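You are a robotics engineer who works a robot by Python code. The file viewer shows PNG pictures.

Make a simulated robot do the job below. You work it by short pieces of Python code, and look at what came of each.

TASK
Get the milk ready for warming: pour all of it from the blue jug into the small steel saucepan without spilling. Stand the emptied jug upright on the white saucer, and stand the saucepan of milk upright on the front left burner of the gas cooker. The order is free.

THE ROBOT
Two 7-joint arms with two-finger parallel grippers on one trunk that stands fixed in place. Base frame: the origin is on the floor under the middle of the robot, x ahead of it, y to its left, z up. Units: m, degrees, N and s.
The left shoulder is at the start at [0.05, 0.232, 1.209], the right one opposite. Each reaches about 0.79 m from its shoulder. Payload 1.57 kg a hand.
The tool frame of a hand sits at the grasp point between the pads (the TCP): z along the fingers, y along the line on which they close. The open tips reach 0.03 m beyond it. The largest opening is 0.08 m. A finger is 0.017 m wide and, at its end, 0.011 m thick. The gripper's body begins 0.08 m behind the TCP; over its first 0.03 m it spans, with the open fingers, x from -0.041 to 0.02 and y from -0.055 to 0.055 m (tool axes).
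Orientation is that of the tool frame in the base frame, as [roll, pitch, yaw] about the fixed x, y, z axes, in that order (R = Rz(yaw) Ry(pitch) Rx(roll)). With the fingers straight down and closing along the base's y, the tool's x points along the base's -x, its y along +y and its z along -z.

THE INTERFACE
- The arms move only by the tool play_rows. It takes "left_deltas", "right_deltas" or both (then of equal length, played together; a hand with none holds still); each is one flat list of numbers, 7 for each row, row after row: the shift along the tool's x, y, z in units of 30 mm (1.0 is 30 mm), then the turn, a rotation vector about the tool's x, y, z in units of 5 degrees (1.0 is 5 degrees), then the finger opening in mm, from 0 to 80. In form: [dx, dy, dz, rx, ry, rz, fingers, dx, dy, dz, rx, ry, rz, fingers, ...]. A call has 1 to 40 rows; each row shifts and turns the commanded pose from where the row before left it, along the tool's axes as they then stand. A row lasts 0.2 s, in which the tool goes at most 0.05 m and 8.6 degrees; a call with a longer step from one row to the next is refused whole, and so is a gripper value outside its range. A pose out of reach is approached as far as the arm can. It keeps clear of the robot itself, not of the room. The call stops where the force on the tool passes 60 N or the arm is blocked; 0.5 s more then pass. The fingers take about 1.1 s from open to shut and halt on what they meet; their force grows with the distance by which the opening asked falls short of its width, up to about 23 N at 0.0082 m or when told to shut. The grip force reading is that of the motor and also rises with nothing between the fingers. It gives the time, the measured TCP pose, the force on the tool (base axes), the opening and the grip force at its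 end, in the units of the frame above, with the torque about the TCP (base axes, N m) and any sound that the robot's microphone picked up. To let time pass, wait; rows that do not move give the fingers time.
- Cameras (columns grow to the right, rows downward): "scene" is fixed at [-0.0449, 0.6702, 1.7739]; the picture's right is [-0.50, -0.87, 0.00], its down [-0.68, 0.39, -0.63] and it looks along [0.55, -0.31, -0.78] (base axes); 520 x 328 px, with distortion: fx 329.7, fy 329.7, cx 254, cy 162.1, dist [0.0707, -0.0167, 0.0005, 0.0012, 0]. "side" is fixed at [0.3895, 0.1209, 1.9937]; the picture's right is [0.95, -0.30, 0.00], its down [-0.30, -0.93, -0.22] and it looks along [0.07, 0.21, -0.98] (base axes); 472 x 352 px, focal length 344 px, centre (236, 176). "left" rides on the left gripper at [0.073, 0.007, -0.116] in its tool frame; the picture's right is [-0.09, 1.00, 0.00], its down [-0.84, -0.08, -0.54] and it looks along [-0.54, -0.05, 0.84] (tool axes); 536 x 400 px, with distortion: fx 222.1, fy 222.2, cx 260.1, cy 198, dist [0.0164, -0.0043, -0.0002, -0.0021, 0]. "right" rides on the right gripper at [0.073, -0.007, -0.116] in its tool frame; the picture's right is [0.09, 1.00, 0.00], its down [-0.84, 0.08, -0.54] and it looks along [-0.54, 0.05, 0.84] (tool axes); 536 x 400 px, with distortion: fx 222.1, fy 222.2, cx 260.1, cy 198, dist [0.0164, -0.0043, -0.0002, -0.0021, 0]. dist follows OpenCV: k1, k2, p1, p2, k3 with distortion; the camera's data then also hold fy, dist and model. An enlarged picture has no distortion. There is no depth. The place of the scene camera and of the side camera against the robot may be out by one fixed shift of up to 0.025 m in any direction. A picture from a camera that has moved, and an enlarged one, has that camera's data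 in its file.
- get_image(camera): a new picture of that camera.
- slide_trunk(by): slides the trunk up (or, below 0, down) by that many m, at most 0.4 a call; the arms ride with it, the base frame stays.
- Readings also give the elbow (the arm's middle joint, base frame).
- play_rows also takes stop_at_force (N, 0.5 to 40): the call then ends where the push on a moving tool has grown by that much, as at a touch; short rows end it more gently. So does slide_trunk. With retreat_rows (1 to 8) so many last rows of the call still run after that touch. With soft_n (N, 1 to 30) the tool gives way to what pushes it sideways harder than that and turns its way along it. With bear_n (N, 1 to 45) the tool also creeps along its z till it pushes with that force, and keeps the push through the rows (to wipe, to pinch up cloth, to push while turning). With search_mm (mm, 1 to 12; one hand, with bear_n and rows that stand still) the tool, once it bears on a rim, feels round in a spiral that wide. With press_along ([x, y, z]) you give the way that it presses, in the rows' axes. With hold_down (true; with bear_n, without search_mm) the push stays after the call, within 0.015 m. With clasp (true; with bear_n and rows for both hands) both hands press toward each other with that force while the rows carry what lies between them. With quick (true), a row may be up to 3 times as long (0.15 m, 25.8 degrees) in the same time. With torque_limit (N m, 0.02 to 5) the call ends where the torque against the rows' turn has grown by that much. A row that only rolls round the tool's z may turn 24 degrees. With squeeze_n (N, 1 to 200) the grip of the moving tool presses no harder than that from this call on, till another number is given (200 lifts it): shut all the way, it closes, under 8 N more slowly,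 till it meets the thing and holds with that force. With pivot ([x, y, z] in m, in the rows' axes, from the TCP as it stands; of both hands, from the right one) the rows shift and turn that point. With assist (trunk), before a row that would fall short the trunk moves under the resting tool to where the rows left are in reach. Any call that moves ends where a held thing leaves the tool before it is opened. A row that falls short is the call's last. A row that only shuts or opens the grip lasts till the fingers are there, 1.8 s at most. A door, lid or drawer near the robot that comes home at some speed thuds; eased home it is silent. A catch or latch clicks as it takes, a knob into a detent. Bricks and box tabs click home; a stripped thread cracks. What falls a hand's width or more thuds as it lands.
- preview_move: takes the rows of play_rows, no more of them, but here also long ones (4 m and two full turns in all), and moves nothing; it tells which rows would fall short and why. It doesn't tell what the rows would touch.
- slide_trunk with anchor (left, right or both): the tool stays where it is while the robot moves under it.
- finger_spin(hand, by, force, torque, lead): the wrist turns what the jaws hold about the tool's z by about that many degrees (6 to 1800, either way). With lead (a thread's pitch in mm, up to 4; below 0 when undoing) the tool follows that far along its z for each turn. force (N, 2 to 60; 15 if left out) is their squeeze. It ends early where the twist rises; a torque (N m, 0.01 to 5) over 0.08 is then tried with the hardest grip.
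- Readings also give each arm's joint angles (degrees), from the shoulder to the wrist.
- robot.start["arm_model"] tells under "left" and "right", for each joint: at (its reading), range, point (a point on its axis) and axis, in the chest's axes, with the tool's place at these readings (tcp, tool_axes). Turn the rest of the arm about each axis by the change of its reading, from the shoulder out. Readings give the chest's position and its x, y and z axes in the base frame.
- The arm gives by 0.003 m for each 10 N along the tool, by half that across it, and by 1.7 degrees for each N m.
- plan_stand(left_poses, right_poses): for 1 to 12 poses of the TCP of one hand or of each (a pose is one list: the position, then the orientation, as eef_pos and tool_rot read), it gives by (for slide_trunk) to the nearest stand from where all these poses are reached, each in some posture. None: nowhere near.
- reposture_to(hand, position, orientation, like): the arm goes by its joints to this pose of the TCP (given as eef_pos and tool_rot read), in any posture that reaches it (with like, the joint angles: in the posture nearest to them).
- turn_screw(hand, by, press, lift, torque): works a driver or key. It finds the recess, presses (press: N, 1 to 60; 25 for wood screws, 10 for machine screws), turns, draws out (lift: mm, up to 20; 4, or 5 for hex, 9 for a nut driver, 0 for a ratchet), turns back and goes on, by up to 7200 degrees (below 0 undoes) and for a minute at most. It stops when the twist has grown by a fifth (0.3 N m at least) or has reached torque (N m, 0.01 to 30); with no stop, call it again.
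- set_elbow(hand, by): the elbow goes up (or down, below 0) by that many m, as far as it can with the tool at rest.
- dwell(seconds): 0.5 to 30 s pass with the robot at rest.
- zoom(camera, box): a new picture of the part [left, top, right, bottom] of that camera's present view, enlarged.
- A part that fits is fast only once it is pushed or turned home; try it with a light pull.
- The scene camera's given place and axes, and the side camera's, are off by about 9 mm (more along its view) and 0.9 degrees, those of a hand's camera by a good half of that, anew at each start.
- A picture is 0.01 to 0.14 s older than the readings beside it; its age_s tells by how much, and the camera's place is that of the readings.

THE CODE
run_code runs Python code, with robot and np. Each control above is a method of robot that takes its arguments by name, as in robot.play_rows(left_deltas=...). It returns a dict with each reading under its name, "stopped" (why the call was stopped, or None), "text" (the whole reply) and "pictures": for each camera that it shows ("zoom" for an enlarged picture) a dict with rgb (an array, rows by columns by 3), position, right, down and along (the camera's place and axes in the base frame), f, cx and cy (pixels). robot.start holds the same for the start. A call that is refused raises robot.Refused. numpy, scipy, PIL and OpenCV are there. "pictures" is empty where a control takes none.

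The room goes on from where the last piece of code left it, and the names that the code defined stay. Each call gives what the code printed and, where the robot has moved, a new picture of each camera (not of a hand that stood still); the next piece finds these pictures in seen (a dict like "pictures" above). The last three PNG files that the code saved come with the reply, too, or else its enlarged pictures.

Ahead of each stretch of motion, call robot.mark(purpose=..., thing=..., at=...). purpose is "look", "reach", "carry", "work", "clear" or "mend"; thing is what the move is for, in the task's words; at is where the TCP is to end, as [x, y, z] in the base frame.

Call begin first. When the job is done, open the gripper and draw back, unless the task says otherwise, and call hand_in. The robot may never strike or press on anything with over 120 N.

Request:
begin()

```text
The code runs in /workdir/runs/start0.
clock: 0.0
left_eef_pos: [0.207, 0.2803, 1.3217]
left_tool_rot: [-179.9, 0.1, -179.9]
left_force: [0.2, 0.1, 0.0]
left_ft_torque: [0.0, 0.04, 0.01]
left_opening: 0.0804
left_gripper_force: 0.1
left_joint angles: [17.0, 132.0, 33.8, 110.9, -27.4, 111.5, -138.7]
left_elbow: [0.0025, 0.4466, 1.4124]
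right_eef_pos: [0.3458, 0.0297, 1.2363]
right_tool_rot: [180.0, 0.0, 180.0]
right_force: [-0.8, 0.6, -1.5]
right_ft_torque: [0.0, 0.02, 0.01]
right_opening: 0.0799
right_gripper_force: 0.1
right_joint angles: [119.9, 5.1, -79.0, 82.8, -61.0, 105.6, -95.3]
right_elbow: [0.3059, -0.2395, 1.3597]
trunk travel left (down, up): [-0.378, 0.065]
chest position: [0.0001, -0.0006, 1.2091]
chest axes: [[1.0, 0.0, 0.0], [0.0, 1.0, 0.0], [0.0, 0.0, 1.0]]
at 0 s; pictures: scene, right, left, side
```

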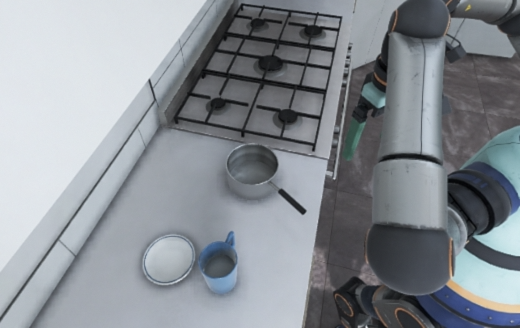

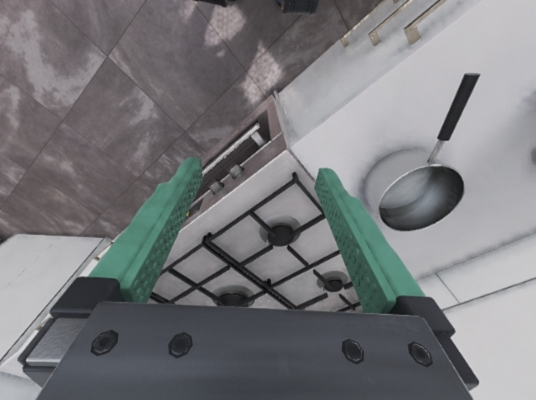

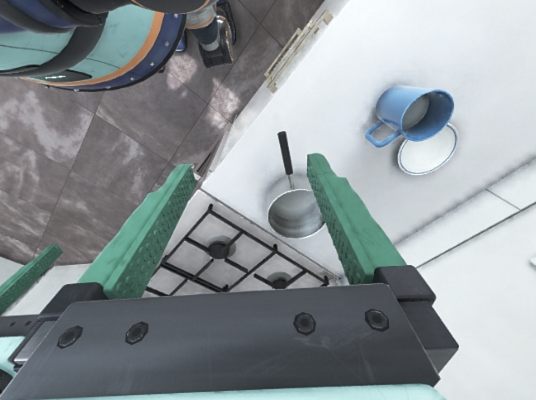

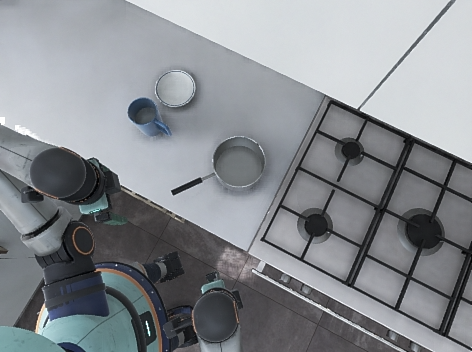

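```python
import numpy as np, json
from PIL import Image
print(robot.start.keys())
print(robot.start['arm_model'])
for k,p in robot.start['pictures'].items():
    print(k,{a:b for a,b in p.items() if a!='rgb'})
def sv(p,n):
    Image.fromarray(p['rgb']).save(n)
z1=robot.zoom(camera='scene',box=[130,200,260,310])
z2=robot.zoom(camera='side',box=[115,60,215,150])
z3=robot.zoom(camera='left',box=[350,70,480,190])
for i,z in enumerate([z1,z2,z3]):
    p=z['pictures']['zoom']; print({a:b for a,b in p.items() if a!='rgb'},p['rgb'].shape); sv(p,f'z{i}.png')
```

```text
dict_keys(['stopped', 'text', 'clock', 'left_eef_pos', 'left_tool_rot', 'left_force', 'left_ft_torque', 'left_opening', 'left_gripper_force', 'left_joint angles', 'left_elbow', 'right_eef_pos', 'right_tool_rot', 'right_force', 'right_ft_torque', 'right_opening', 'right_gripper_force', 'right_joint angles', 'right_elbow', 'trunk travel left (down, up)', 'chest position', 'chest axes', 'pictures', 'arm_model'])
{'left': {'at': [17.0, 131.99, 33.81, 110.88, -27.42, 111.51, -138.68], 'range': [[-66.0, 170.0], [-23.0, 147.0], [-147.0, 147.0], [2.0, 144.0], [-164.0, 164.0], [-115.0, 115.0], [-172.0, 172.0]], 'point': [[0.05, 0.1677, 0.0], [0.05, 0.2321, 0.0], [0.0327, 0.2978, 0.0565], [0.0059, 0.4435, 0.2012], [0.0708, 0.3989, 0.2513], [0.2063, 0.2801, 0.3227], [0.2064, 0.2801, 0.2677]], 'axis': [[0.0, -1.0, 0.0], [0.9563, 0.0, 0.2924], [0.1956, -0.7432, -0.6398], [0.7127, 0.5559, -0.4278], [-0.6991, 0.6128, -0.3685], [0.659, 0.7521, 0.0004], [-0.0018, 0.0011, 1.0]], 'slides': [False, False, False, False, False, False, False], 'tcp': [0.2066, 0.2799, 0.1127], 'tool_axes': [[-1.0, -0.0017, -0.0018], [-0.0017, 1.0, -0.0011], [0.0018, -0.0011, -1.0]]}, 'right': {'at': [119.93, 5.06, -78.97, 82.77, -61.0, 105.64, -95.25],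 'range': [[-66.0, 170.0], [-23.0, 147.0], [-147.0, 147.0], [2.0, 144.0], [-164.0, 164.0], [-115.0, 115.0], [-172.0, 172.0]], 'point': [[0.05, -0.1677, 0.0], [0.05, -0.2321, 0.0], [0.1263, -0.2399, 0.0439], [0.3038, -0.2385, 0.1505], [0.3291, -0.1553, 0.1845], [0.3462, 0.0305, 0.2368], [0.3462, 0.0306, 0.1818]], 'axis': [[0.0, -1.0, 0.0], [0.4989, 0.0, -0.8666], [0.8633, -0.0882, 0.497], [-0.5043, -0.1906, 0.8422], [0.0883, 0.9588, 0.2699], [-0.9958, 0.0917, 0.0], [0.0, 0.0003, -1.0]], 'slides': [False, False, False, False, False, False, False], 'tcp': [0.3462, 0.0306, 0.0268], 'tool_axes': [[-1.0, 0.0001, 0.0], [0.0001, 1.0, 0.0003], [0.0, 0.0003, -1.0]]}}
scene {'position': array([-0.0449,  0.6702,  1.7739]), 'right': array([-0.4965, -0.8681,  0.    ]), 'down': array([-0.6755,  0.3863, -0.628 ]), 'along': array([ 0.5451, -0.3118, -0.7782]), 'f': 329.7, 'cx': 254.0, 'cy': 162.1, 'fy': 329.7, 'dist': array([ 0.0707, -0.0167,  0.0005,  0.0012,  0.    ]), 'model': 'radial', 'age_s': 0.063}
right {'position': array([0.2724, 0.0242, 1.3533]), 'right': array([-9.280e-02,  9.957e-01,  3.000e-04]), 'down': array([0.8368, 0.0778, 0.5419]), 'along': array([ 0.5395,  0.0505, -0.8405]), 'f': 222.1, 'cx': 260.1, 'cy': 198.0, 'fy': 222.2, 'dist': array([ 0.0164, -0.0043, -0.0002, -0.0021,  0.    ]), 'model': 'radial', 'age_s': 0.025}
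left {'position': array([0.133 , 0.286 , 1.4373]), 'right': array([0.0903, 0.9959, 0.    ]), 'down': array([ 0.8368, -0.0759,  0.5423]), 'along': array([ 0.5401, -0.0489, -0.8402]), 'f': 222.1, 'cx': 260.1, 'cy': 198.0, 'fy': 222.2, 'dist': array([ 0.0164, -0.0043, -0.0002, -0.0021,  0.    ]), 'model': 'radial', 'age_s': 0.016}
side {'position': array([0.3895, 0.1209, 1.9937]), 'right': array([ 0.9525, -0.3044,  0.    ]), 'down': array([-0.297 , -0.9292, -0.2201]), 'along': array([ 0.067 ,  0.2097, -0.9755]), 'f': 343.6, 'cx': 236.0, 'cy': 176.0, 'age_s': 0.055}
{'position': array([-0.0449,  0.6702,  1.7739]), 'right': array([-0.4965, -0.8681,  0.    ]), 'down': array([-0.6755,  0.3863, -0.628 ]), 'along': array([ 0.5451, -0.3118, -0.7782]), 'f': 996.3, 'cx': 436.4, 'cy': -113.5, 'age_s': 0.063} (327, 520, 3)
{'position': array([0.3895, 0.1209, 1.9937]), 'right': array([ 0.9525, -0.3044,  0.    ]), 'down': array([-0.297 , -0.9292, -0.2201]), 'along': array([ 0.067 ,  0.2097, -0.9755]), 'f': 1344.0, 'cx': 513.7, 'cy': 453.7, 'age_s': 0.055} (352, 472, 3)
{'position': array([0.133 , 0.286 , 1.4373]), 'right': array([0.0903, 0.9959, 0.    ]), 'down': array([ 0.8368, -0.0759,  0.5423]), 'along': array([ 0.5401, -0.0489, -0.8402]), 'f': 736.7, 'cx': -243.4, 'cy': 421.8, 'age_s': 0.016} (396, 536, 3)
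at 0 s; pictures: z0.png, z1.png, z2.png
```

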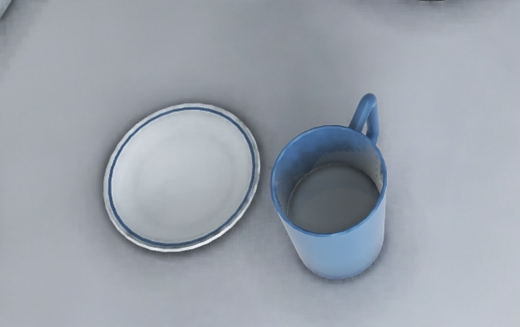

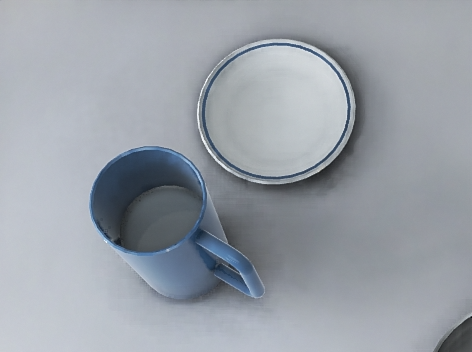

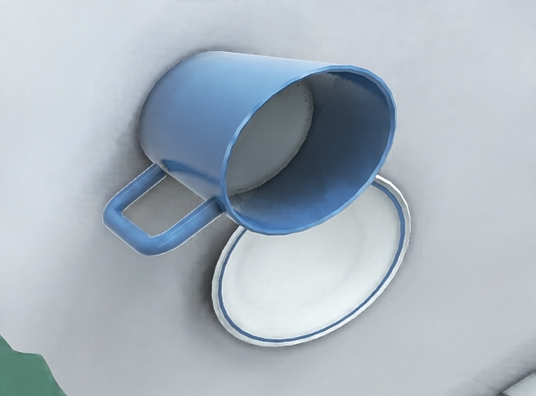

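```python
Z={}
Z['jug_scene']=z1['pictures']['zoom'];Z['jug_side']=z2['pictures']['zoom'];Z['jug_left']=z3['pictures']['zoom']
def zm(name,cam,box):
    p=robot.zoom(camera=cam,box=box)['pictures']['zoom']; Z[name]=p; sv(p,name+'.png'); print(name,p['f'],p['cx'],p['cy'],p['rgb'].shape); return p
zm('pan_scene','scene',[205,135,325,220])
zm('pan_side','side',[160,120,280,210])
zm('pan_right','right',[340,60,536,240])
```

```text
pan_scene 1271.8 217.9 104.4 (327, 520, 3)
pan_side 1344.0 298.6 219.0 (352, 472, 3)
pan_right 490.8 -75.2 302.8 (396, 536, 3)
at 0 s; pictures: pan_scene.png, pan_side.png, pan_right.png
```

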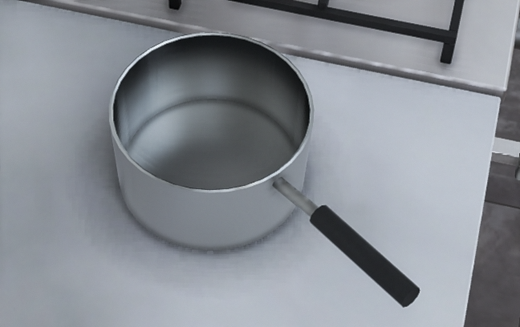

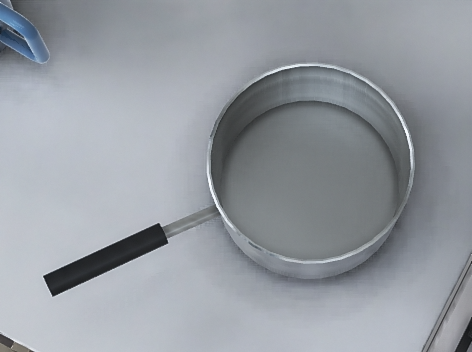

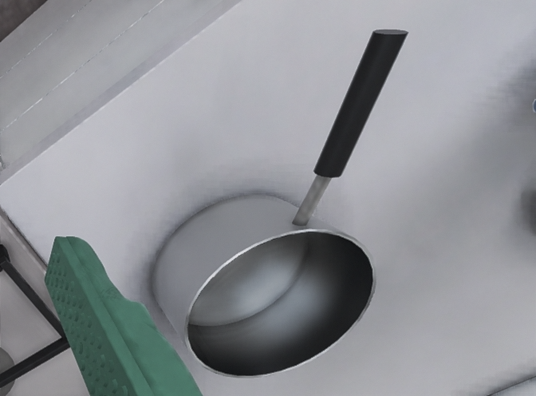

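```python
zm('hob_scene','scene',[160,40,350,165])
zm('hob_side','side',[240,150,390,290])
zm('hob_right','right',[190,135,360,310])
```

```text
hob_scene 870.9 257.6 319.7 (327, 520, 3)
hob_side 864.0 37.4 65.4 (352, 472, 3)
hob_right 503.8 233.8 142.5 (396, 536, 3)
at 0 s; pictures: hob_scene.png, hob_side.png, hob_right.png
```

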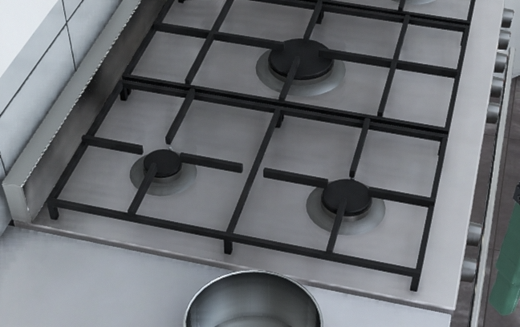

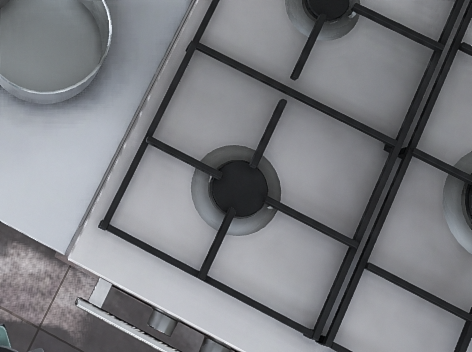

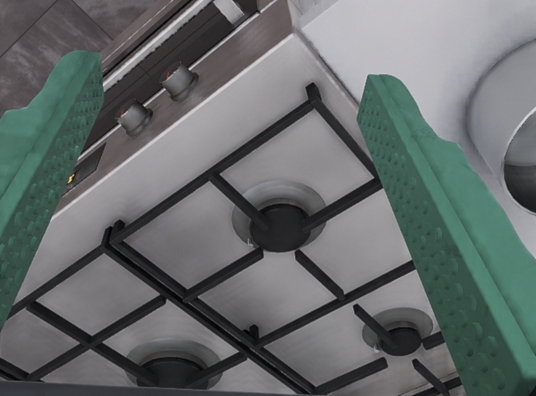

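```python
zm('pan_left','left',[230,120,350,250])
zm('hob_left','left',[150,170,330,300])
zm('hob_side_all','side',[240,80,472,352])
```

```text
pan_left 677.3 176.7 237.1 (396, 536, 3)
hob_left 664.3 326.8 87.6 (396, 536, 3)
hob_side_all 444.7 166.6 124.2 (352, 472, 3)
at 0 s; pictures: pan_left.png, hob_left.png, hob_side_all.png
```

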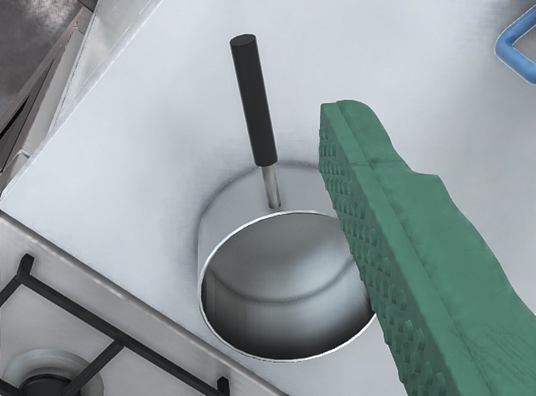

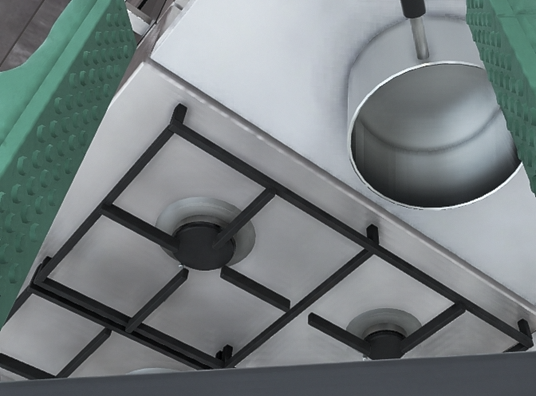

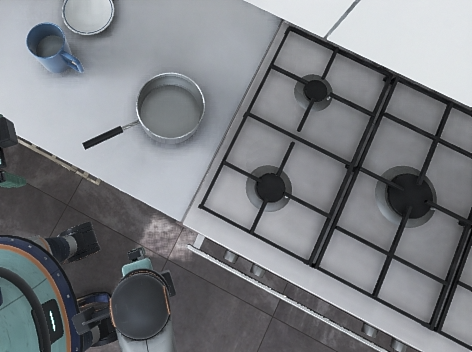

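```python
from scipy.spatial.transform import Rotation as Rot
from scipy.optimize import least_squares
def camof(n): return n.split('_')[1]
CAMS=['scene','side','left','right']
corr={c:np.zeros(6) for c in CAMS}
def camRP(p,c6):
    R=np.array([p['right'],p['down'],p['along']]).T
    U,S,Vt=np.linalg.svd(R); R=U@Vt
    return R@Rot.from_rotvec(c6[3:]).as_matrix(), np.array(p['position'])+R@c6[:3]
def proj(n,X,cr=None):
    cr=cr or corr
    p=Z[n];R,P=camRP(p,cr[camof(n)])
    q=(np.atleast_2d(X)-P)@R
    return np.c_[p['f']*q[:,0]/q[:,2]+p['cx'],p['f']*q[:,1]/q[:,2]+p['cy']]
def ray(n,uv,cr=None):
    cr=cr or corr
    p=Z[n];R,P=camRP(p,cr[camof(n)])
    uv=np.atleast_2d(uv).astype(float)
    d=np.c_[(uv[:,0]-p['cx'])/p['f'],(uv[:,1]-p['cy'])/p['f'],np.ones(len(uv))]@R.T
    return P,d/np.linalg.norm(d,axis=1)[:,None]
def onz(n,uv,z,cr=None):
    P,d=ray(n,uv,cr); return P+d*((z-P[2])/d[:,2])[:,None]
def tri(obs,cr=None):
    A=np.zeros((3,3));b=np.zeros(3)
    for n,uv in obs.items():
        P,d=ray(n,uv,cr);d=d[0];M=np.eye(3)-np.outer(d,d);A+=M;b+=M@P
    X=np.linalg.solve(A,b)
    return X,{n:np.round(proj(n,X,cr)[0]-uv,1).tolist() for n,uv in obs.items()}
PT={
'A':dict(hob_scene=(417,273),hob_side=(103,226),hob_right=(315,101),hob_left=(176,127)),
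'B':dict(hob_scene=(229,237),hob_side=(194,45),hob_left=(372,247)),
'C':dict(hob_scene=(329,256),hob_side=(149,139),hob_left=(273,189),hob_right=(379,184)),
'D':dict(hob_scene=(432,202),hob_side=(202,276),hob_right=(213,176),hob_left=(105,207)),
'E':dict(hob_scene=(266,173),hob_side=(283,101),hob_right=(343,295),hob_left=(290,305)),
'F':dict(hob_scene=(346,194),hob_side=(238,187),hob_right=(280,228),hob_left=(203,245)),
'G':dict(pan_scene=(411,297),pan_side=(48,286),pan_right=(390,32),pan_left=(243,39)),
'H':dict(pan_scene=(318,214),pan_side=(163,234),pan_right=(327,174),pan_left=(266,163)),
}
np.set_printoptions(precision=4,suppress=True,linewidth=160)
for k,o in PT.items(): print(k,*tri(o))
```

```text
A [0.481  0.1254 0.9529] {'hob_scene': [9.0, 6.8], 'hob_side': [6.9, 6.5], 'hob_right': [9.0, 3.2], 'hob_left': [9.1, 5.4]}
B [0.6572 0.301  0.9513] {'hob_scene': [7.1, 5.9], 'hob_side': [4.7, 6.3], 'hob_left': [14.7, 7.9]}
C [0.567  0.205  0.9494] {'hob_scene': [6.4, 5.2], 'hob_side': [6.7, 8.0], 'hob_left': [11.2, 5.9], 'hob_right': [6.2, -0.1]}
D [0.5693 0.0373 0.9588] {'hob_scene': [8.1, 7.5], 'hob_side': [4.7, 6.3], 'hob_right': [5.8, 3.0], 'hob_left': [8.8, 7.8]}
E [0.7369 0.2007 0.9517] {'hob_scene': [5.5, 8.0], 'hob_side': [5.2, 7.0], 'hob_right': [2.6, 3.5], 'hob_left': [9.4, 6.1]}
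F [0.6518 0.1176 0.9383] {'hob_scene': [8.5, 10.2], 'hob_side': [6.6, 8.4], 'hob_right': [5.9, 4.7], 'hob_left': [10.3, 8.1]}
G [0.2696 0.3278 1.0013] {'pan_scene': [10.8, 10.6], 'pan_side': [13.3, 15.7], 'pan_right': [14.2, 2.2], 'pan_left': [17.2, 4.3]}
H [0.3633 0.3426 0.9938] {'pan_scene': [11.4, 9.9], 'pan_side': [13.8, 13.8], 'pan_right': [10.1, 3.3], 'pan_left': [16.5, 2.8]}
at 0 s; pictures: none, as the robot has not moved
```

```python
CIR={
'jugrim':dict(jug_scene=[(272,180),(281,150),(305,132),(333,126),(360,132),(380,151),(386,178),(378,208),(355,229),(325,236),(296,229),(277,207)],
  jug_side=[(90,205),(97,177),(118,155),(150,147),(180,153),(201,174),(207,198),(200,226),(178,247),(146,255),(116,248),(97,230)],
  jug_left=[(220,185),(228,147),(254,107),(290,80),(337,66),(370,72),(391,95),(396,125),(385,165),(356,202),(316,227),(275,235),(243,228),(225,209)]),
'panrim':dict(pan_scene=[(110,110),(120,77),(153,48),(205,33),(260,42),(297,68),(313,108),(305,145),(273,177),(215,191),(160,182),(122,150)],
  pan_side=[(208,165),(218,120),(252,82),(310,64),(365,80),(400,116),(413,168),(400,213),(365,248),(312,262),(255,246),(220,210)],
  pan_right=[(187,330),(197,294),(228,259),(270,237),(315,230),(355,241),(375,275),(365,315),(330,352),(285,372),(243,377),(203,362)],
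  pan_left=[(198,295),(207,261),(240,228),(290,211),(330,216),(372,322),(340,349),(290,361),(240,352),(208,325)]),
'saucer':dict(jug_scene=[(103,187),(113,150),(145,117),(190,103),(230,112),(254,137),(260,168),(250,203),(220,236),(170,252),(130,241),(109,215)],
  jug_side=[(197,112),(207,77),(236,49),(277,39),(320,50),(346,77),(356,112),(346,148),(318,174),(276,184),(232,173),(206,146)],
  jug_left=[(212,295),(219,262),(240,229),(380,176),(403,193),(411,222),(402,260),(372,303),(325,335),(272,347),(235,339),(217,318)]),
}
def circ_res(n,uv,c,cr):
    th=np.linspace(0,2*np.pi,361)
    X=onz(n,uv,c[2],cr)
    a=np.arctan2(X[:,1]-c[1],X[:,0]-c[0])
    P=lambda a:proj(n,np.c_[c[0]+c[3]*np.cos(a),c[1]+c[3]*np.sin(a),np.full(len(a),c[2])],cr)
    p0=P(a);t=P(a+1e-3)-p0;t/=np.linalg.norm(t,axis=1)[:,None]
    e=np.array(uv)-p0
    return e[:,0]*t[:,1]-e[:,1]*t[:,0]
def bundle(PT,CIR,c0,prior=None):
    pk=list(PT);ck=list(CIR)
    cams=list(corr)
    x0=np.r_[np.zeros(6*len(cams)),np.concatenate([tri(PT[k])[0] for k in pk]),np.concatenate([c0[k] for k in ck])]
    nc=6*len(cams)
    def un(x):
        cr={c:x[6*i:6*i+6] for i,c in enumerate(cams)}
        P={k:x[nc+3*i:nc+3+3*i] for i,k in enumerate(pk)}
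        o=nc+3*len(pk)
        C={k:x[o+4*i:o+4*i+4] for i,k in enumerate(ck)}
        return cr,P,C
    def f(x):
        cr,P,C=un(x);r=[]
        for c in cams:
            s=np.r_[[0.008]*2,0.011,[np.radians(0.55)]*3] if c in('scene','side') else np.r_[[0.0025]*2,0.004,[np.radians(0.3)]*3]
            r.append(cr[c]/s)
        for k in pk:
            for n,uv in PT[k].items(): r.append((proj(n,P[k],cr)[0]-uv)/1.5)
        for k in ck:
            for n,uv in CIR[k].items(): r.append(circ_res(n,uv,C[k],cr)/1.2)
        return np.concatenate(r)
    s=least_squares(f,x0,x_scale=0.01,loss='soft_l1',f_scale=2)
    cov=np.linalg.inv(s.jac.T@s.jac)
    return un(s.x),un(np.sqrt(np.diag(cov))),s
c0=dict(jugrim=[0.24,0.58,1.02,0.042],panrim=[0.48,0.36,1.0,0.075],saucer=[0.35,0.63,0.93,0.065])
(cr,P,C),(scr,sP,sC),s=bundle(PT,CIR,c0)
print(s.cost,len(s.fun))
for c in cr: print(c,cr[c][:3],np.degrees(cr[c][3:]))
for k in P: print(k,P[k],sP[k],tri(PT[k],cr)[1])
for k in C: print(k,C[k],sC[k],{n:round(float(np.std(circ_res(n,uv,C[k],cr))),2) for n,uv in CIR[k].items()})
corr=cr
```

```text
41.53024009428787 206
scene [0.0085 0.0025 0.0082] [-0.4908  0.2004 -0.0444]
side [0.0017 0.0135 0.0033] [-0.2119  0.6169 -0.5139]
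left [ 0.0038  0.     -0.0016] [-0.0716  0.1596 -0.155 ]
right [-0.0015  0.0005 -0.0003] [ 0.1806 -0.4075  0.0897]
A [0.4876 0.1166 0.9352] [0.0045 0.0029 0.0067] {'hob_scene': [1.0, 0.4], 'hob_side': [1.1, -1.2], 'hob_right': [0.8, 0.5], 'hob_left': [-1.1, -0.9]}
B [0.6655 0.2934 0.9331] [0.0063 0.0036 0.0071] {'hob_scene': [-0.3, -0.5], 'hob_side': [-0.1, 0.8], 'hob_left': [0.8, -0.2]}
C [0.5726 0.198  0.9362] [0.0053 0.003  0.0068] {'hob_scene': [-1.2, -2.3], 'hob_side': [0.1, 0.3], 'hob_left': [0.0, 0.2], 'hob_right': [0.4, -3.3]}
D [0.579  0.0261 0.9397] [0.0056 0.0034 0.007 ] {'hob_scene': [0.2, 0.5], 'hob_side': [0.0, -0.4], 'hob_right': [-0.3, -0.2], 'hob_left': [-0.0, 0.8]}
E [0.7442 0.1941 0.9391] [0.0073 0.0034 0.0071] {'hob_scene': [-1.7, -0.4], 'hob_side': [-1.5, 0.3], 'hob_right': [-0.7, 0.2], 'hob_left': [-1.2, 0.1]}
F [0.6606 0.1089 0.9213] [0.0064 0.0033 0.0073] {'hob_scene': [0.8, 2.6], 'hob_side': [0.9, 1.6], 'hob_right': [1.1, 1.4], 'hob_left': [0.6, 1.8]}
G [0.2701 0.3222 0.9912] [0.0027 0.0031 0.0053] {'pan_scene': [0.0, 0.8], 'pan_side': [-0.4, 0.0], 'pan_right': [0.1, -0.1], 'pan_left': [-0.4, 1.3]}
H [0.3646 0.337  0.9842] [0.0032 0.0032 0.0055] {'pan_scene': [0.8, -0.6], 'pan_side': [1.2, -1.0], 'pan_right': [0.3, -0.2], 'pan_left': [0.1, -1.4]}
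jugrim [0.255  0.5811 1.0221 0.0447] [0.0029 0.005  0.0052 0.0005] {'jug_scene': 0.68, 'jug_side': 0.45, 'jug_left': 0.69}
panrim [0.4878 0.3572 0.9857 0.0791] [0.0041 0.0034 0.0056 0.0008] {'pan_scene': 0.59, 'pan_side': 0.31, 'pan_right': 1.37, 'pan_left': 0.64}
saucer [0.3659 0.6804 0.9181 0.0683] [0.0037 0.0062 0.0065 0.0008] {'jug_scene': 0.32, 'jug_side': 0.86, 'jug_left': 1.0}
at 0 s; pictures: none, as the robot has not moved
```

```python
zm('jh_scene','scene',[175,225,265,297])
zm('jh_side','side',[115,90,185,145])
zm('jh_left','left',[358,78,460,156])
```

```text
jh_scene 1524.4 416.1 -289.2 (327, 520, 3)
jh_side 2199.2 786.4 550.4 (352, 472, 3)
jh_left 1132.0 -487.7 607.8 (396, 536, 3)
at 0 s; pictures: jh_scene.png, jh_side.png, jh_left.png
```

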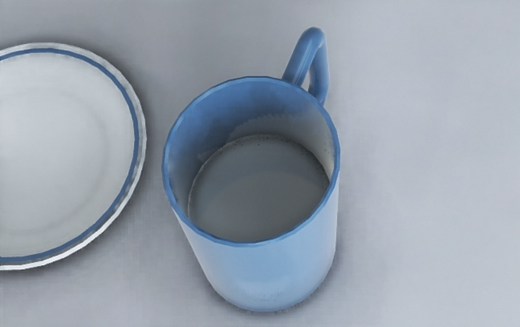

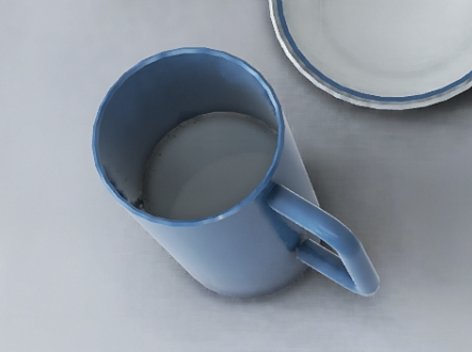

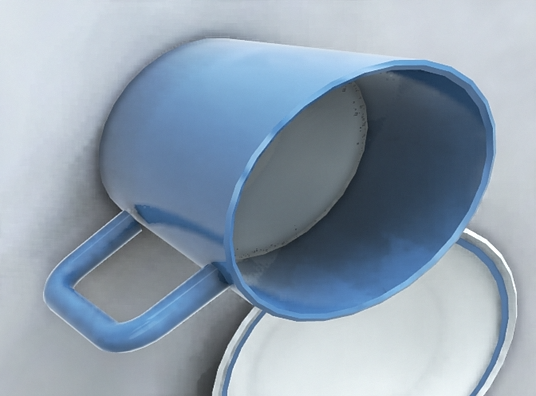

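```python
PT.update({
'hTo':dict(jh_scene=(313,37),jh_side=(346,241),jh_left=(120,338)),
'hBo':dict(jh_side=(367,283),jh_left=(57,290)),
'Afoot':dict(hob_scene=(414,290),hob_right=(311,86),hob_left=(181,107)),
})
for k,o in dict(hTi=dict(jh_side=(272,195),jh_left=(220,272)),hBi=dict(jh_side=(303,250),jh_left=(133,220))).items(): print(k,*tri(o))
CIR['jugrim'].update(jh_scene=[(163,160),(172,125),(203,92),(250,76),(300,86),(328,112),(340,155),(331,195),(300,230),(250,247),(205,236),(173,205)],
 jh_side=[(92,140),(104,98),(140,62),(192,47),(240,58),(273,90),(284,130),(274,175),(240,211),(185,227),(135,214),(103,182)],
 jh_left=[(224,240),(235,185),(272,128),(325,85),(400,60),(455,68),(485,98),(495,140),(482,200),(440,260),(385,300),(310,321),(258,307),(232,278)])
CIR['milk']=dict(jh_side=[(143,180),(152,147),(180,123),(215,112),(250,117),(275,132)],jh_scene=[(188,205),(196,175),(220,148),(255,135),(290,141),(318,161),(329,182)],jh_left=[(358,85),(367,120),(359,165),(335,205),(295,238),(240,259)])
CIR['jugbot']=dict(jh_scene=[(213,287),(232,305),(262,312),(300,303),(323,281)],jh_side=[(205,285),(240,297),(275,290),(303,270)],jh_left=[(100,170),(106,125),(130,85),(170,53),(215,39)])
CIR['panbot']=dict(pan_scene=[(128,208),(160,237),(210,250),(260,240),(290,217)],pan_side=[(235,243),(270,270),(312,279),(355,267),(385,240)],pan_right=[(156,275),(170,238),(205,208),(250,195),(285,199)],pan_left=[(200,225),(215,197),(245,174),(290,163),(315,168)])
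c0=dict(C); c0.update(milk=[0.255,0.581,0.96,0.04],jugbot=[0.255,0.581,0.91,0.042],panbot=[0.488,0.357,0.91,0.077])
corr={c:np.zeros(6) for c in CAMS}
(cr,P,C),(scr,sP,sC),s=bundle(PT,CIR,c0)
print(s.cost,len(s.fun))
for c in cr: print(c,cr[c][:3],np.degrees(cr[c][3:]))
for k in P: print(k,P[k],sP[k],tri(PT[k],cr)[1])
for k in C: print(k,C[k],sC[k],{n:round(float(np.std(circ_res(n,uv,C[k],cr))),2) for n,uv in CIR[k].items()})
corr=cr
```

```text
hTi [0.2829 0.5489 1.0055] {'jh_side': [-0.0, -0.0], 'jh_left': [-0.0, 0.0]}
hBi [0.2824 0.5497 0.9304] {'jh_side': [-0.4, -0.6], 'jh_left': [-1.0, 0.2]}
58.59727725581554 313
scene [0.0092 0.0065 0.0093] [-0.2959  0.1866 -0.0323]
side [0.0021 0.0122 0.0034] [-0.3149  0.5722 -0.5249]
left [ 0.0039  0.0007 -0.0018] [ 0.0492  0.102  -0.1917]
right [-0.0016  0.     -0.0003] [ 0.1719 -0.4565  0.0697]
A [0.4873 0.1161 0.9348] [0.0044 0.0029 0.0067] {'hob_scene': [1.2, 0.4], 'hob_side': [1.2, -1.2], 'hob_right': [0.9, 0.4], 'hob_left': [-0.9, -0.8]}
B [0.6649 0.293  0.9327] [0.0063 0.0035 0.007 ] {'hob_scene': [-0.2, -0.2], 'hob_side': [-0.0, 0.8], 'hob_left': [0.8, 0.0]}
C [0.5722 0.1976 0.9357] [0.0052 0.003  0.0067] {'hob_scene': [-1.0, -2.2], 'hob_side': [0.3, 0.3], 'hob_left': [0.1, 0.3], 'hob_right': [0.5, -3.4]}
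D [0.5786 0.0256 0.9395] [0.0055 0.0034 0.0069] {'hob_scene': [0.4, 0.5], 'hob_side': [0.1, -0.4], 'hob_right': [-0.2, -0.3], 'hob_left': [0.1, 1.0]}
E [0.7438 0.1936 0.9387] [0.0072 0.0033 0.0069] {'hob_scene': [-1.6, -0.1], 'hob_side': [-1.4, 0.3], 'hob_right': [-0.6, 0.0], 'hob_left': [-1.2, 0.5]}
F [0.6602 0.1084 0.9209] [0.0063 0.0033 0.0071] {'hob_scene': [1.0, 2.8], 'hob_side': [1.0, 1.6], 'hob_right': [1.2, 1.3], 'hob_left': [0.6, 2.1]}
G [0.2697 0.3219 0.9904] [0.0027 0.003  0.0054] {'pan_scene': [0.2, 0.6], 'pan_side': [-0.1, -0.1], 'pan_right': [0.2, -0.4], 'pan_left': [-0.2, 1.0]}
H [0.3643 0.3367 0.9834] [0.0032 0.0032 0.0056] {'pan_scene': [0.9, -0.8], 'pan_side': [1.4, -1.1], 'pan_right': [0.5, -0.4], 'pan_left': [0.1, -1.6]}
hTo [0.3089 0.5192 0.9983] [0.003  0.0045 0.0055] {'jh_scene': [-0.2, 0.3], 'jh_side': [-0.7, -0.3], 'jh_left': [-1.1, 0.9]}
hBo [0.3086 0.5199 0.9354] [0.0031 0.0047 0.0065] {'jh_side': [0.3, 0.6], 'jh_left': [0.8, -0.1]}
Afoot [0.4878 0.1157 0.9019] [0.0046 0.003  0.0073] {'hob_scene': [0.3, -0.0], 'hob_right': [-0.1, 0.3], 'hob_left': [0.4, -0.2]}
jugrim [0.2543 0.5808 1.0217 0.0448] [0.0028 0.0049 0.0052 0.0005] {'jug_scene': 0.69, 'jug_side': 0.46, 'jug_left': 0.87, 'jh_scene': 0.54, 'jh_side': 0.4, 'jh_left': 0.64}
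panrim [0.4874 0.3569 0.9851 0.0791] [0.0041 0.0034 0.0056 0.0008] {'pan_scene': 0.57, 'pan_side': 0.3, 'pan_right': 1.33, 'pan_left': 0.66}
saucer [0.3651 0.6796 0.9181 0.0682] [0.0036 0.0061 0.0063 0.0008] {'jug_scene': 0.33, 'jug_side': 0.88, 'jug_left': 1.05}
milk [0.2542 0.5815 0.9616 0.0382] [0.0029 0.005  0.0058 0.0005] {'jh_side': 1.01, 'jh_scene': 0.65, 'jh_left': 0.64}
jugbot [0.2545 0.5818 0.9009 0.0382] [0.003  0.0051 0.0067 0.0007] {'jh_scene': 0.67, 'jh_side': 0.41, 'jh_left': 0.52}
panbot [0.4866 0.3573 0.9024 0.0774] [0.0042 0.0035 0.0066 0.001 ] {'pan_scene': 0.49, 'pan_side': 0.71, 'pan_right': 1.1, 'pan_left': 0.51}
at 0 s; pictures: none, as the robot has not moved
```

```python
zm('fl_right','right',[80,140,230,320])
zm('fr_right','right',[290,150,440,330])
zm('hand_scene','scene',[320,10,470,180])
```

```text
fl_right 490.3 496.9 127.7 (396, 536, 3)
fr_right 490.1 37.2 105.6 (396, 536, 3)
hand_scene 644.5 10.9 292.4 (327, 520, 3)
at 0 s; pictures: fl_right.png, fr_right.png, hand_scene.png
```

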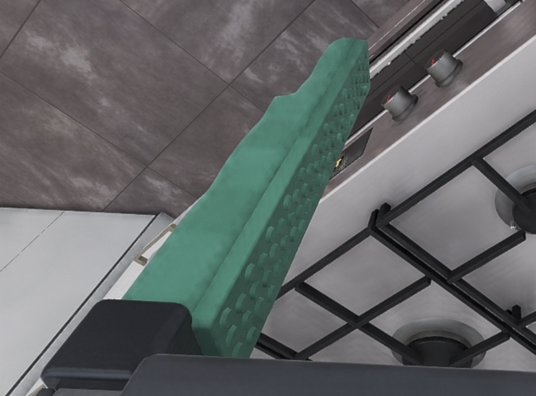

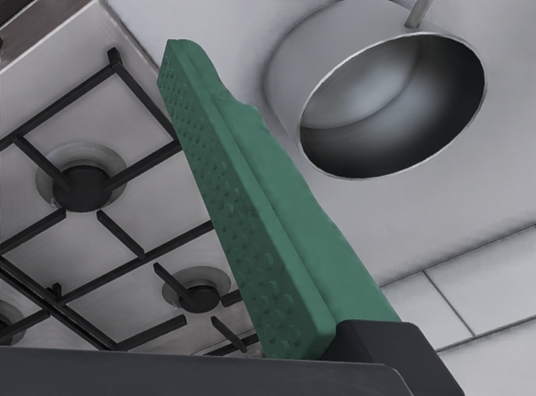

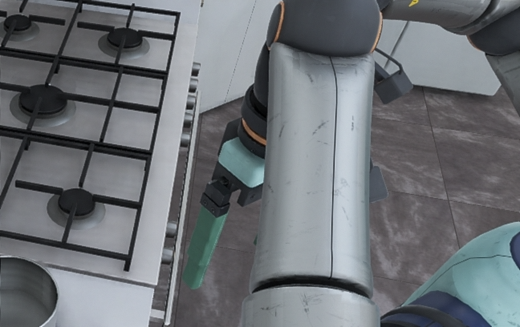

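```python
def rpy(r): return Rot.from_euler('xyz',r,degrees=True).as_matrix()
def torpy(R): return Rot.from_matrix(R).as_euler('xyz',degrees=True)
S=robot.start
Rr=rpy(S['right_tool_rot']);pr=np.array(S['right_eef_pos'])
for n,y,pts in [('fr_right',0.04,[(167,41),(157,80),(268,357),(323,333),(245,187),(212,218)]),('fl_right',-0.04,[(367,41),(370,78),(250,355),(213,325),(290,183)])]:
    Pc,d=ray(n,pts);Pc=(Pc-pr)@Rr;d=d@Rr
    print(Pc+d*((y-Pc[1])/d[:,1])[:,None])
AM=S['arm_model']
def rv(a,t):
    K=np.array([[0,-a[2],a[1]],[a[2],0,-a[0]],[-a[1],a[0],0]]);return np.eye(3)+np.sin(t)*K+(1-np.cos(t))*K@K
MM={h:dict(at=np.array(AM[h]['at']),rng=np.array(AM[h]['range']),pt=np.array(AM[h]['point']),ax=np.array(AM[h]['axis'])/np.linalg.norm(AM[h]['axis'],axis=1)[:,None],tcp=np.array(AM[h]['tcp']),R=np.array(AM[h]['tool_axes']).T) for h in AM}
def fk(h,q,cz=1.2091):
    m=MM[h];R=np.eye(3);t=np.array([0,0,cz]);pts=[];axs=[]
    for i in range(7):
        p=m['pt'][i];pts.append(R@p+t);axs.append(R@m['ax'][i])
        Ri=rv(m['ax'][i],np.radians(q[i]-m['at'][i]))
        t=t+R@(p-Ri@p);R=R@Ri
    return R@m['tcp']+t,R@m['R'],np.array(pts),np.array(axs)
def ik(h,p,R,q0,cz=1.2091,it=60,center=0.05):
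    m=MM[h];q=np.array(q0,float);lo,hi=m['rng'].T
    for k in range(it):
        pp,RR,pts,axs=fk(h,q,cz)
        e=np.r_[p-pp,0.3*Rot.from_matrix(R@RR.T).as_rotvec()]
        J=np.r_[np.cross(axs,pp-pts).T,0.3*axs.T]
        Jp=J.T@np.linalg.inv(J@J.T+1e-4*np.eye(6))
        g=np.exp(-(q-lo)/12)-np.exp(-(hi-q)/12)
        dq=Jp@e+center*(np.eye(7)-Jp@J)@g*(k<it-6)
        n=np.abs(dq).max()
        if n>0.3:dq*=0.3/n
        q=np.clip(q+np.degrees(dq),lo,hi)
        if n<1e-4:break
    pp,RR,pts,axs=fk(h,q,cz)
    err=np.linalg.norm(np.r_[p-pp,0.3*Rot.from_matrix(R@RR.T).as_rotvec()])
    return q,err,np.minimum(q-lo,hi-q).min(),pts
def toolR(az,pitch,roll=0):
    # z toward azimuth az, pitched down; roll 0: tool x (camera side) up
    a,p=np.radians([az,pitch])
    z=np.array([np.cos(a)*np.cos(p),np.sin(a)*np.cos(p),-np.sin(p)])
    x=np.array([np.cos(a)*np.sin(p),np.sin(a)*np.sin(p),np.cos(p)])
    return np.c_[x,np.cross(z,x),z]@rv([0,0,1],np.radians(roll))
rng=np.random.default_rng(0)
def best(h,p,R,cz=1.2091,n=8):
    out=[]
    lo,hi=MM[h]['rng'].T
    for k in range(n):
        q0=MM[h]['at'] if k==0 else lo+(hi-lo)*(0.15+0.7*rng.random(7))
        q,e,mg,pts=ik(h,p,R,q0,cz,center=0.4)
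        if e<2e-3: out.append((mg,q,pts))
    out.sort(key=lambda a:-a[0]);return out
import time
t=time.time()
g=np.array([0.345,0.3337,0.985])
for h in ['right','left']:
  for az,pt,rl in [(9,30,0),(9,30,180),(9,45,0),(9,45,180),(9,60,180),(39,0,90),(39,0,-90),(54,0,90),(54,0,-90),(-36,0,90),(-36,0,-90),(-21,0,90),(-21,0,-90),(189,45,0),(189,60,0)]:
    o=best(h,g,toolR(az,pt,rl),n=5)
    print(h,az,pt,rl,[(round(a[0]),np.round(a[1]),np.round(a[2][3],2)) for a in o[:1]])
print(time.time()-t)
```

```text
[[ 0.0091  0.04    0.0283]
 [-0.0056  0.04    0.0284]
 [-0.0059  0.04   -0.0687]
 [ 0.0107  0.04   -0.0747]
 [ 0.0102  0.04   -0.0428]
 [-0.0059  0.04   -0.0355]]
[[ 0.0157 -0.04    0.0136]
 [ 0.0034 -0.04    0.0146]
 [-0.0019 -0.04   -0.0715]
 [ 0.0129 -0.04   -0.0767]
 [ 0.0138 -0.04   -0.0479]]
right 9 30 0 []
right 9 30 180 []
right 9 45 0 []
right 9 45 180 []
right 9 60 180 []
right 39 0 90 []
right 39 0 -90 []
right 54 0 90 [(5, array([ 37., -18., -89.,  74., -51., -37.,  -4.]), array([ 0.21, -0.12,  0.99]))]
right 54 0 -90 [(2, array([ 17., -21., -70.,  74., -54., -21., 151.]), array([ 0.13, -0.11,  0.96]))]
right -36 0 90 []
right -36 0 -90 []
right -21 0 90 []
right -21 0 -90 []
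right 189 45 0 []
right 189 60 0 []
left 9 30 0 []
left 9 30 180 []
left 9 45 0 []
left 9 45 180 []
left 9 60 180 []
left 39 0 90 [(10, array([-30.,  21., -18., 134., 102.,  67., -10.]), array([-0.07,  0.33,  0.96]))]
left 39 0 -90 [(10, array([-30.,  21., -18., 134., -78., -67., -10.]), array([-0.07,  0.33,  0.96]))]
left 54 0 90 [(16, array([-20.,  11., -22., 128.,  95.,  79., -15.]), array([-0.03,  0.28,  0.93]))]
left 54 0 -90 [(16, array([-19.,  14., -24., 128., -83., -82., -15.]), array([-0.03,  0.29,  0.93]))]
left -36 0 90 [(28, array([  47.,   98., -106.,  116.,   56.,   54.,   93.]), array([0.03, 0.53, 1.22]))]
left -36 0 -90 [(28, array([-35.,  21.,  36., 116., -58.,  56.,   6.]), array([-0.09,  0.35,  0.98]))]
left -21 0 90 [(19, array([-36.,   8.,  37., 125., 109., -46.,  11.]), array([-0.11,  0.28,  0.96]))]
left -21 0 -90 [(19, array([-10.,  98., -59., 125., -96., -64.,  68.]), array([0.06, 0.53, 1.23]))]
left 189 45 0 [(10, array([ 102.,   52., -124.,   82.,  126., -105.,   33.]), array([0.24, 0.45, 1.24]))]
left 189 60 0 [(17, array([ 103.,   61., -116.,   96.,  115.,  -98.,   40.]), array([0.2 , 0.48, 1.24]))]
1.8062729835510254
at 0 s; pictures: none, as the robot has not moved
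```

```python
JC=np.array([0.2543,0.5812,0.0])
hd=(P['hTo']+P['hBo'])[:2]/2-JC[:2];haz=np.degrees(np.arctan2(hd[1],hd[0]));print(haz,np.linalg.norm(hd))
def u(az): return np.array([np.cos(np.radians(az)),np.sin(np.radians(az)),0])
def onplane(n,uv,p0,nrm):
    Pc,d=ray(n,uv);return Pc+d*(((p0-Pc)@nrm)/(d@nrm))[:,None]
X=onplane('jh_left',[(220,274),(180,303),(140,331),(120,338),(100,329),(80,313),(60,296),(57,285),(68,271),(100,245),(133,220)],JC,u(haz+90))
print(np.c_[(X-JC)@u(haz),X[:,2]])
# counter edge, wall
Z['full_side']=S['pictures']['side']
print('edge',onz('full_side',[(246,252),(180,217),(122,186)],0.90))
print('wall foot',onz('pan_scene',[(499,98),(465,320)],0.90),onz('hob_scene',[(8,225)],0.90))
for cz in (1.209,1.27):
  for pt in (30,45,60,70,90):
    for rl in (0,180):
        R=toolR(haz+180,pt,rl);g=JC+0.072*u(haz)+[0,0,0.952]
        o=best('left',g,R,cz,n=8)
        print('jug',cz,pt,rl,[(round(a[0]),np.round(a[1])) for a in o[:1]+o[-1:]])
  g=np.array([0.345,0.3337,0.985])
  for az,pt,rl in [(9,10,0),(9,10,180),(0,4,90),(0,4,-90),(9,4,90),(9,4,-90)]:
    o=best('left',g,toolR(az,pt,rl),cz,n=8)
    print('pan',cz,az,pt,rl,[(round(a[0]),np.round(a[1])) for a in o[:1]+o[-1:]])
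```

```text
-48.55951919043976 0.08225084725957213
[[0.0436 1.0058]
 [0.0596 1.0047]
 [0.0759 1.003 ]
 [0.0822 0.9981]
 [0.084  0.9834]
 [0.0838 0.9634]
 [0.0833 0.9412]
 [0.0805 0.9317]
 [0.0732 0.9282]
 [0.0571 0.9284]
 [0.0417 0.9299]]
edge [[0.4294 0.0952 0.9   ]
 [0.2634 0.2599 0.9   ]
 [0.1123 0.4108 0.9   ]]
wall foot [[0.4319 0.1003 0.9   ]
 [0.2706 0.2577 0.9   ]] [[0.8646 0.5336 0.9   ]]
jug 1.209 30 0 [(14, array([34., -9., 43., 92., 90., 96., 70.])), (1, array([107.,  -2., 146.,  92., 154., -51., -45.]))]
jug 1.209 30 180 [(15, array([ 34.,  -8.,  42.,  92., -90., -97.,  70.])), (2, array([-64., 137.,  13.,  92., -85.,  91., -16.]))]
jug 1.209 45 0 [(14, array([-52., 127.,  11.,  98.,  93., -85., -20.])), (12, array([104., -11., 129.,  98.,  17.,  40.,  97.]))]
jug 1.209 45 180 [(14, array([-52., 127.,  11.,  98., -87.,  85., -20.])), (8, array([ 101.,   72., -124.,   98., -107.,  107.,  -23.]))]
jug 1.209 60 0 [(17, array([-37., 117.,   4., 102., -88.,  78., 155.])), (9, array([  58.,   83.,  -70.,  102.,   69., -106.,  -30.]))]
jug 1.209 60 180 [(29, array([-37., 116.,   5., 102., -89.,  80., -25.])), (10, array([  64.,   83.,  -76.,  102., -110.,  105.,  -30.]))]
jug 1.209 70 0 [(23, array([-24., 116.,  -9., 104., -84.,  70., 149.])), (12, array([ 68., -11.,  79., 104.,  96.,  86.,  42.]))]
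jug 1.209 70 180 [(23, array([-21., 108.,  -5., 104.,  90., -77., 149.])), (11, array([ 69., -12.,  80., 104., -84., -85.,  42.]))]
jug 1.209 90 0 [(38, array([ 26., 104., -47., 103., -81.,  68., 134.])), (20, array([-37.,  73.,  40., 103.,  77., -95., -47.]))]
jug 1.209 90 180 [(41, array([ 29., 104., -49., 103., -82.,  69., -45.])), (17, array([ 129.,   17.,  130.,  103.,   48.,   40., -135.]))]
pan 1.209 9 10 0 [(1, array([-38., -10.,  24., 143.,  38., -28., 150.])), (0, array([ 27.,  88., -92., 144., 125.,  79., 119.]))]
pan 1.209 9 10 180 [(0, array([160.,  93., 137., 144., 125.,  77., -62.])), (0, array([ 30.,  88., -95., 144., 125.,  79., -61.]))]
pan 1.209 0 4 90 [(7, array([-45.,   7.,  23., 137.,  69., -14.,  43.])), (7, array([  33.,   91., -101.,  137.,  -70.,  -72., -140.]))]
pan 1.209 0 4 -90 [(7, array([157.,  89., 134., 137., -70., -73.,  41.])), (7, array([  55.,   91., -122.,  137.,  -70.,  -72.,   40.]))]
pan 1.209 9 4 90 [(4, array([-44.,   2.,  18., 140.,  18., -11.,  85.])), (4, array([ -42.,   -5.,   21.,  140., -135.,   15., -124.]))]
pan 1.209 9 4 -90 [(4, array([ -43.,   -1.,   19.,  140.,   31.,  -12., -109.])), (4, array([  46.,   84., -114.,  140.,  -62.,  -85.,   33.]))]
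jug 1.27 30 0 [(16, array([  29.,   -7.,   42.,   84.,  -85.,  -95., -100.])), (6, array([ 78., -17., 116.,  84.,  25.,  51., 106.]))]
jug 1.27 30 180 [(16, array([ 29.,  -7.,  42.,  84., -85., -95.,  80.])), (9, array([  86.,   57., -128.,   84., -107.,  106.,  -17.]))]
jug 1.27 45 0 [(14, array([ 33.,  -9.,  49.,  92., 104.,  95.,  70.])), (1, array([-65., 133.,  11.,  92.,  95., -74., -17.]))]
jug 1.27 45 180 [(12, array([  78.,   70., -107.,   92.,   67., -103.,  159.])), (1, array([-65., 133.,  11.,  92., -85.,  74., -17.]))]
jug 1.27 60 0 [(18, array([  55.,   80.,  -77.,   98., -113.,   97.,  152.])), (13, array([  42.,  -10.,   61.,   98.,  -70.,  -94., -121.]))]
jug 1.27 60 180 [(23, array([  82.,   79., -107.,   98., -109.,   92.,  -26.])), (13, array([-53., 120.,   8.,  98., -89.,  68., -22.]))]
jug 1.27 70 0 [(29, array([ 63.,  86., -85., 100.,  73., -86., -31.])), (13, array([ 53., -10.,  74., 100., 110.,  90.,  49.]))]
jug 1.27 70 180 [(30, array([  82.,   86., -105.,  100., -106.,   85.,  -31.])), (11, array([ 75., -12.,  97., 100., -87., -68.,  45.]))]
jug 1.27 90 0 [(44, array([  9., 100., -40., 100.,  96., -58., -45.])), (26, array([102.,   8., 121., 100.,  83.,  56.,  29.]))]
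jug 1.27 90 180 [(44, array([  4., 102., -37., 100., -83.,  56., -45.])), (6, array([ 127.,   29.,  141.,  100.,   37.,   28., -127.]))]
pan 1.27 9 10 0 [(12, array([-15.,  76., -52., 132., -63., -73., -61.])), (12, array([ 26.,  79., -96., 132., -60., -81., -56.]))]
pan 1.27 9 10 180 [(12, array([-45.,   7.,  13., 132., -15.,  -9.,  29.])), (11, array([158., 106., 136., 132., 117.,  71., -62.]))]
pan 1.27 0 4 90 [(19, array([ -2.,  80., -68., 125., 104.,  72.,  42.])), (17, array([-49.,  25.,  10., 125.,  62.,  11.,  53.]))]
pan 1.27 0 4 -90 [(19, array([-44.,   6.,  19., 125., -66.,  12.,  -7.])), (0, array([  69.,   74., -147.,  126.,  -69.,  -87.,   47.]))]
pan 1.27 9 4 90 [(17, array([-44.,   4.,  13., 127.,  39.,   2.,  63.])), (17, array([  24.,   76.,  -96.,  127.,  -66.,  -85., -144.]))]
pan 1.27 9 4 -90 [(17, array([-44.,   2.,  14., 127., -19.,   1., -59.])), (11, array([ 159.,  109.,  134.,  127.,  108.,   73., -149.]))]
at 0 s; pictures: none, as the robot has not moved
```

```python
from scipy.spatial.transform import Slerp
def rows_from(p0,R0,poses):
    out=[]
    for p,R,f in poses:
        d=R0.T@(p-p0)/0.03;w=np.degrees(Rot.from_matrix(R0.T@R).as_rotvec())/5
        out+=[*map(float,d),*map(float,w),float(f)];p0,R0=p,R
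    return out
cmd=[np.array(S['left_eef_pos']),rpy(S['left_tool_rot'])]
ZC=0.90
PANC=np.array([0.487,0.357,0]);SAU=np.array([0.3651,0.6796,0]);BUR=np.array([0.6608,0.109,0])
PITCH=72
def jugR(beta,th): return rv([0,0,1],np.radians(beta))@rv([0,1,0],np.radians(th))
B0=haz+180
gJ=np.array([-0.0725,0,0.050]);RJ=toolR(0,PITCH,180)   # tool in the jug's frame
LIP=np.array([0.0448,0,0.122])
def tool_at(base,beta,th=0):
    R=jugR(beta,th);return base+R@gJ,R@RJ
def tool_lip(lip,beta,th):
    R=jugR(beta,th);return lip+R@(gJ-LIP),R@RJ
def route(beta):
    G,RG=tool_at(JC+[0,0,ZC],B0)
    W=[(G-0.12*RG[:,2],RG),(G,RG),tool_at(JC+[0.03,-0.03,ZC+0.1],B0),tool_at(PANC+[0,0,1.015],beta)]
    for th,z in [(30,1.10),(50,1.04),(70,1.015),(90,1.005),(110,1.005),(70,1.03),(30,1.11)]:
        W.append(tool_lip(PANC-0.03*u(beta)+[0,0,z],beta,th))
    W+= [tool_at(PANC+[0,0.05,1.02],beta),tool_at(SAU+[0,0,0.96],115),tool_at(SAU+[0,0,0.905],115)]
    p,R=W[-1];W.append((p-0.12*R[:,2],R))
    return W
def follow(W,q,p0,R0,cz=1.209,n=8,show=True):
    for p,R in W:
        sl=Slerp([0,1],Rot.from_matrix([R0,R]));mm=99;ee=0
        for s in np.linspace(0,1,n+1)[1:]:
            q,e,mg,pts=ik('left',p0+(p-p0)*s,sl(s).as_matrix(),q,cz,it=12,center=0.05);mm=min(mm,mg);ee=max(ee,e)
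        if show: print(np.round(p,3),np.round(q),round(mm),round(ee,4),np.round(pts[3],2))
        p0,R0=p,R
    return q
for beta in (B0,150):
    W=route(beta)
    follow(W,MM['left']['at'],*cmd)
    r=robot.preview_move(left_deltas=rows_from(*cmd,[(p,R,40) for p,R in W]))
    print(r['text'],r.keys())
```

```text
[0.327 0.499 1.064] [-13. 128.  -7. 103. -67.  78. -38.] 7 0.0 [0.11 0.47 1.38]
[0.302 0.527 0.95 ] [-22. 115. -11. 104. -83.  68. -33.] 21 0.0 [0.11 0.5  1.31]
[0.332 0.497 1.05 ] [-16. 121.  -1. 103. -73.  82. -34.] 26 0.0 [0.11 0.48 1.35]
[0.535 0.303 1.065] [-66. 147.  55.  57. -68.  97. -26.] 0 0.0626 [0.29 0.38 1.3 ]
[0.598 0.231 1.096] [-66. 147.  63.  58. -60.  77. -26.] 0 0.0593 [0.29 0.38 1.31]
[0.593 0.237 1.084] [-61. 138.  52.  76. -49.  51. -31.] 0 0.0197 [0.26 0.42 1.31]
[0.578 0.254 1.101] [-58. 123.  47.  88. -34.  33. -50.] 6 0.0 [0.21 0.47 1.29]
[0.555 0.281 1.122] [-60. 110.  49.  95.  -4.  28. -86.] 6 0.0 [0.15 0.5  1.25]
[0.525 0.314 1.14 ] [ -57.  103.   36.   95.   37.   41. -127.] 5 0.0 [0.12 0.52 1.24]
[0.578 0.254 1.116] [-40. 141.  14.  88.  20.  32. -86.] 6 0.0 [0.22 0.41 1.37]
[0.598 0.231 1.106] [-64. 147.  56.  57. -54.  76. -28.] 0 0.0512 [0.28 0.38 1.31]
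[0.535 0.353 1.07 ] [-66. 147.  53.  54. -69.  97. -33.] 0 0.0413 [0.29 0.38 1.3 ]
[0.396 0.614 1.01 ] [-47. 113.  27.  72. -85.  80. -69.] 1 0.0 [0.15 0.5  1.28]
[0.396 0.614 0.955] [-54. 116.  20.  70. -79.  69. -67.] 12 0.0 [0.17 0.49 1.28]
[0.411 0.58  1.069] [-37. 122.  18.  73. -76.  83. -67.] 15 0.0 [0.16 0.48 1.32]
left hand would fall short: row 4, 5, 11, 12 (row 4: joint 1, 2 at its end (1 is at the shoulder); short by 0.033 m and 0.0 degrees; another posture of the arm reaches the last pose; with assist the robot looks for a place from which the rows are in reach) dict_keys(['stopped', 'text', 'left hand would fall short', 'pictures'])
[0.327 0.499 1.064] [-13. 128.  -7. 103. -67.  78. -38.] 7 0.0 [0.11 0.47 1.38]
[0.302 0.527 0.95 ] [-22. 115. -11. 104. -83.  68. -33.] 21 0.0 [0.11 0.5  1.31]
[0.332 0.497 1.05 ] [-16. 121.  -1. 103. -73.  82. -34.] 26 0.0 [0.11 0.48 1.35]
[0.55  0.321 1.065] [-66. 147.  52.  43. -61. 100. -18.] 0 0.1009 [0.29 0.38 1.3 ]
[0.632 0.273 1.096] [-66. 147.  59.  45. -58.  77. -17.] 0 0.0985 [0.29 0.38 1.3 ]
[0.626 0.277 1.084] [-61. 139.  49.  72. -56.  47. -13.] 0 0.0566 [0.26 0.41 1.31]
[0.606 0.288 1.101] [-53. 125.  41.  91. -56.  22. -16.] 6 0.0 [0.2  0.46 1.31]
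[0.575 0.306 1.122] [-60. 107.  50. 103. -48.   7. -37.] 6 0.0 [0.14 0.51 1.25]
[0.537 0.328 1.14 ] [ -58.   97.   40.  108.   70.   21. -163.] 0 0.068 [0.1  0.52 1.22]
[0.606 0.288 1.116] [-38. 147.   5.  90.  42.  20. -91.] 0 0.0164 [0.22 0.39 1.39]
[0.632 0.273 1.106] [-66. 147.  57.  44. -56.  78. -18.] 0 0.0819 [0.29 0.38 1.3 ]
[0.55  0.371 1.07 ] [-66. 147.  48.  36. -61. 101. -27.] 0 0.0903 [0.29 0.38 1.3 ]
[0.396 0.614 1.01 ] [-46. 114.  23.  72. -83.  79. -69.] 0 0.0336 [0.15 0.5  1.28]
[0.396 0.614 0.955] [-53. 117.  19.  70. -78.  68. -68.] 13 0.0 [0.17 0.49 1.28]
[0.411 0.58  1.069] [-37. 122.  17.  73. -75.  83. -67.] 16 0.0 [0.16 0.48 1.33]
left hand would fall short: row 4, 5, 6, 9, 11, 12, 13 (row 4: joint 1, 2 at its end (1 is at the shoulder); short by 0.048 m and 3.0 degrees; another posture of the arm reaches the last pose; with assist the robot looks for a place from which the rows are in reach) dict_keys(['stopped', 'text', 'left hand would fall short', 'pictures'])
at 0 s; pictures: scene, side
```

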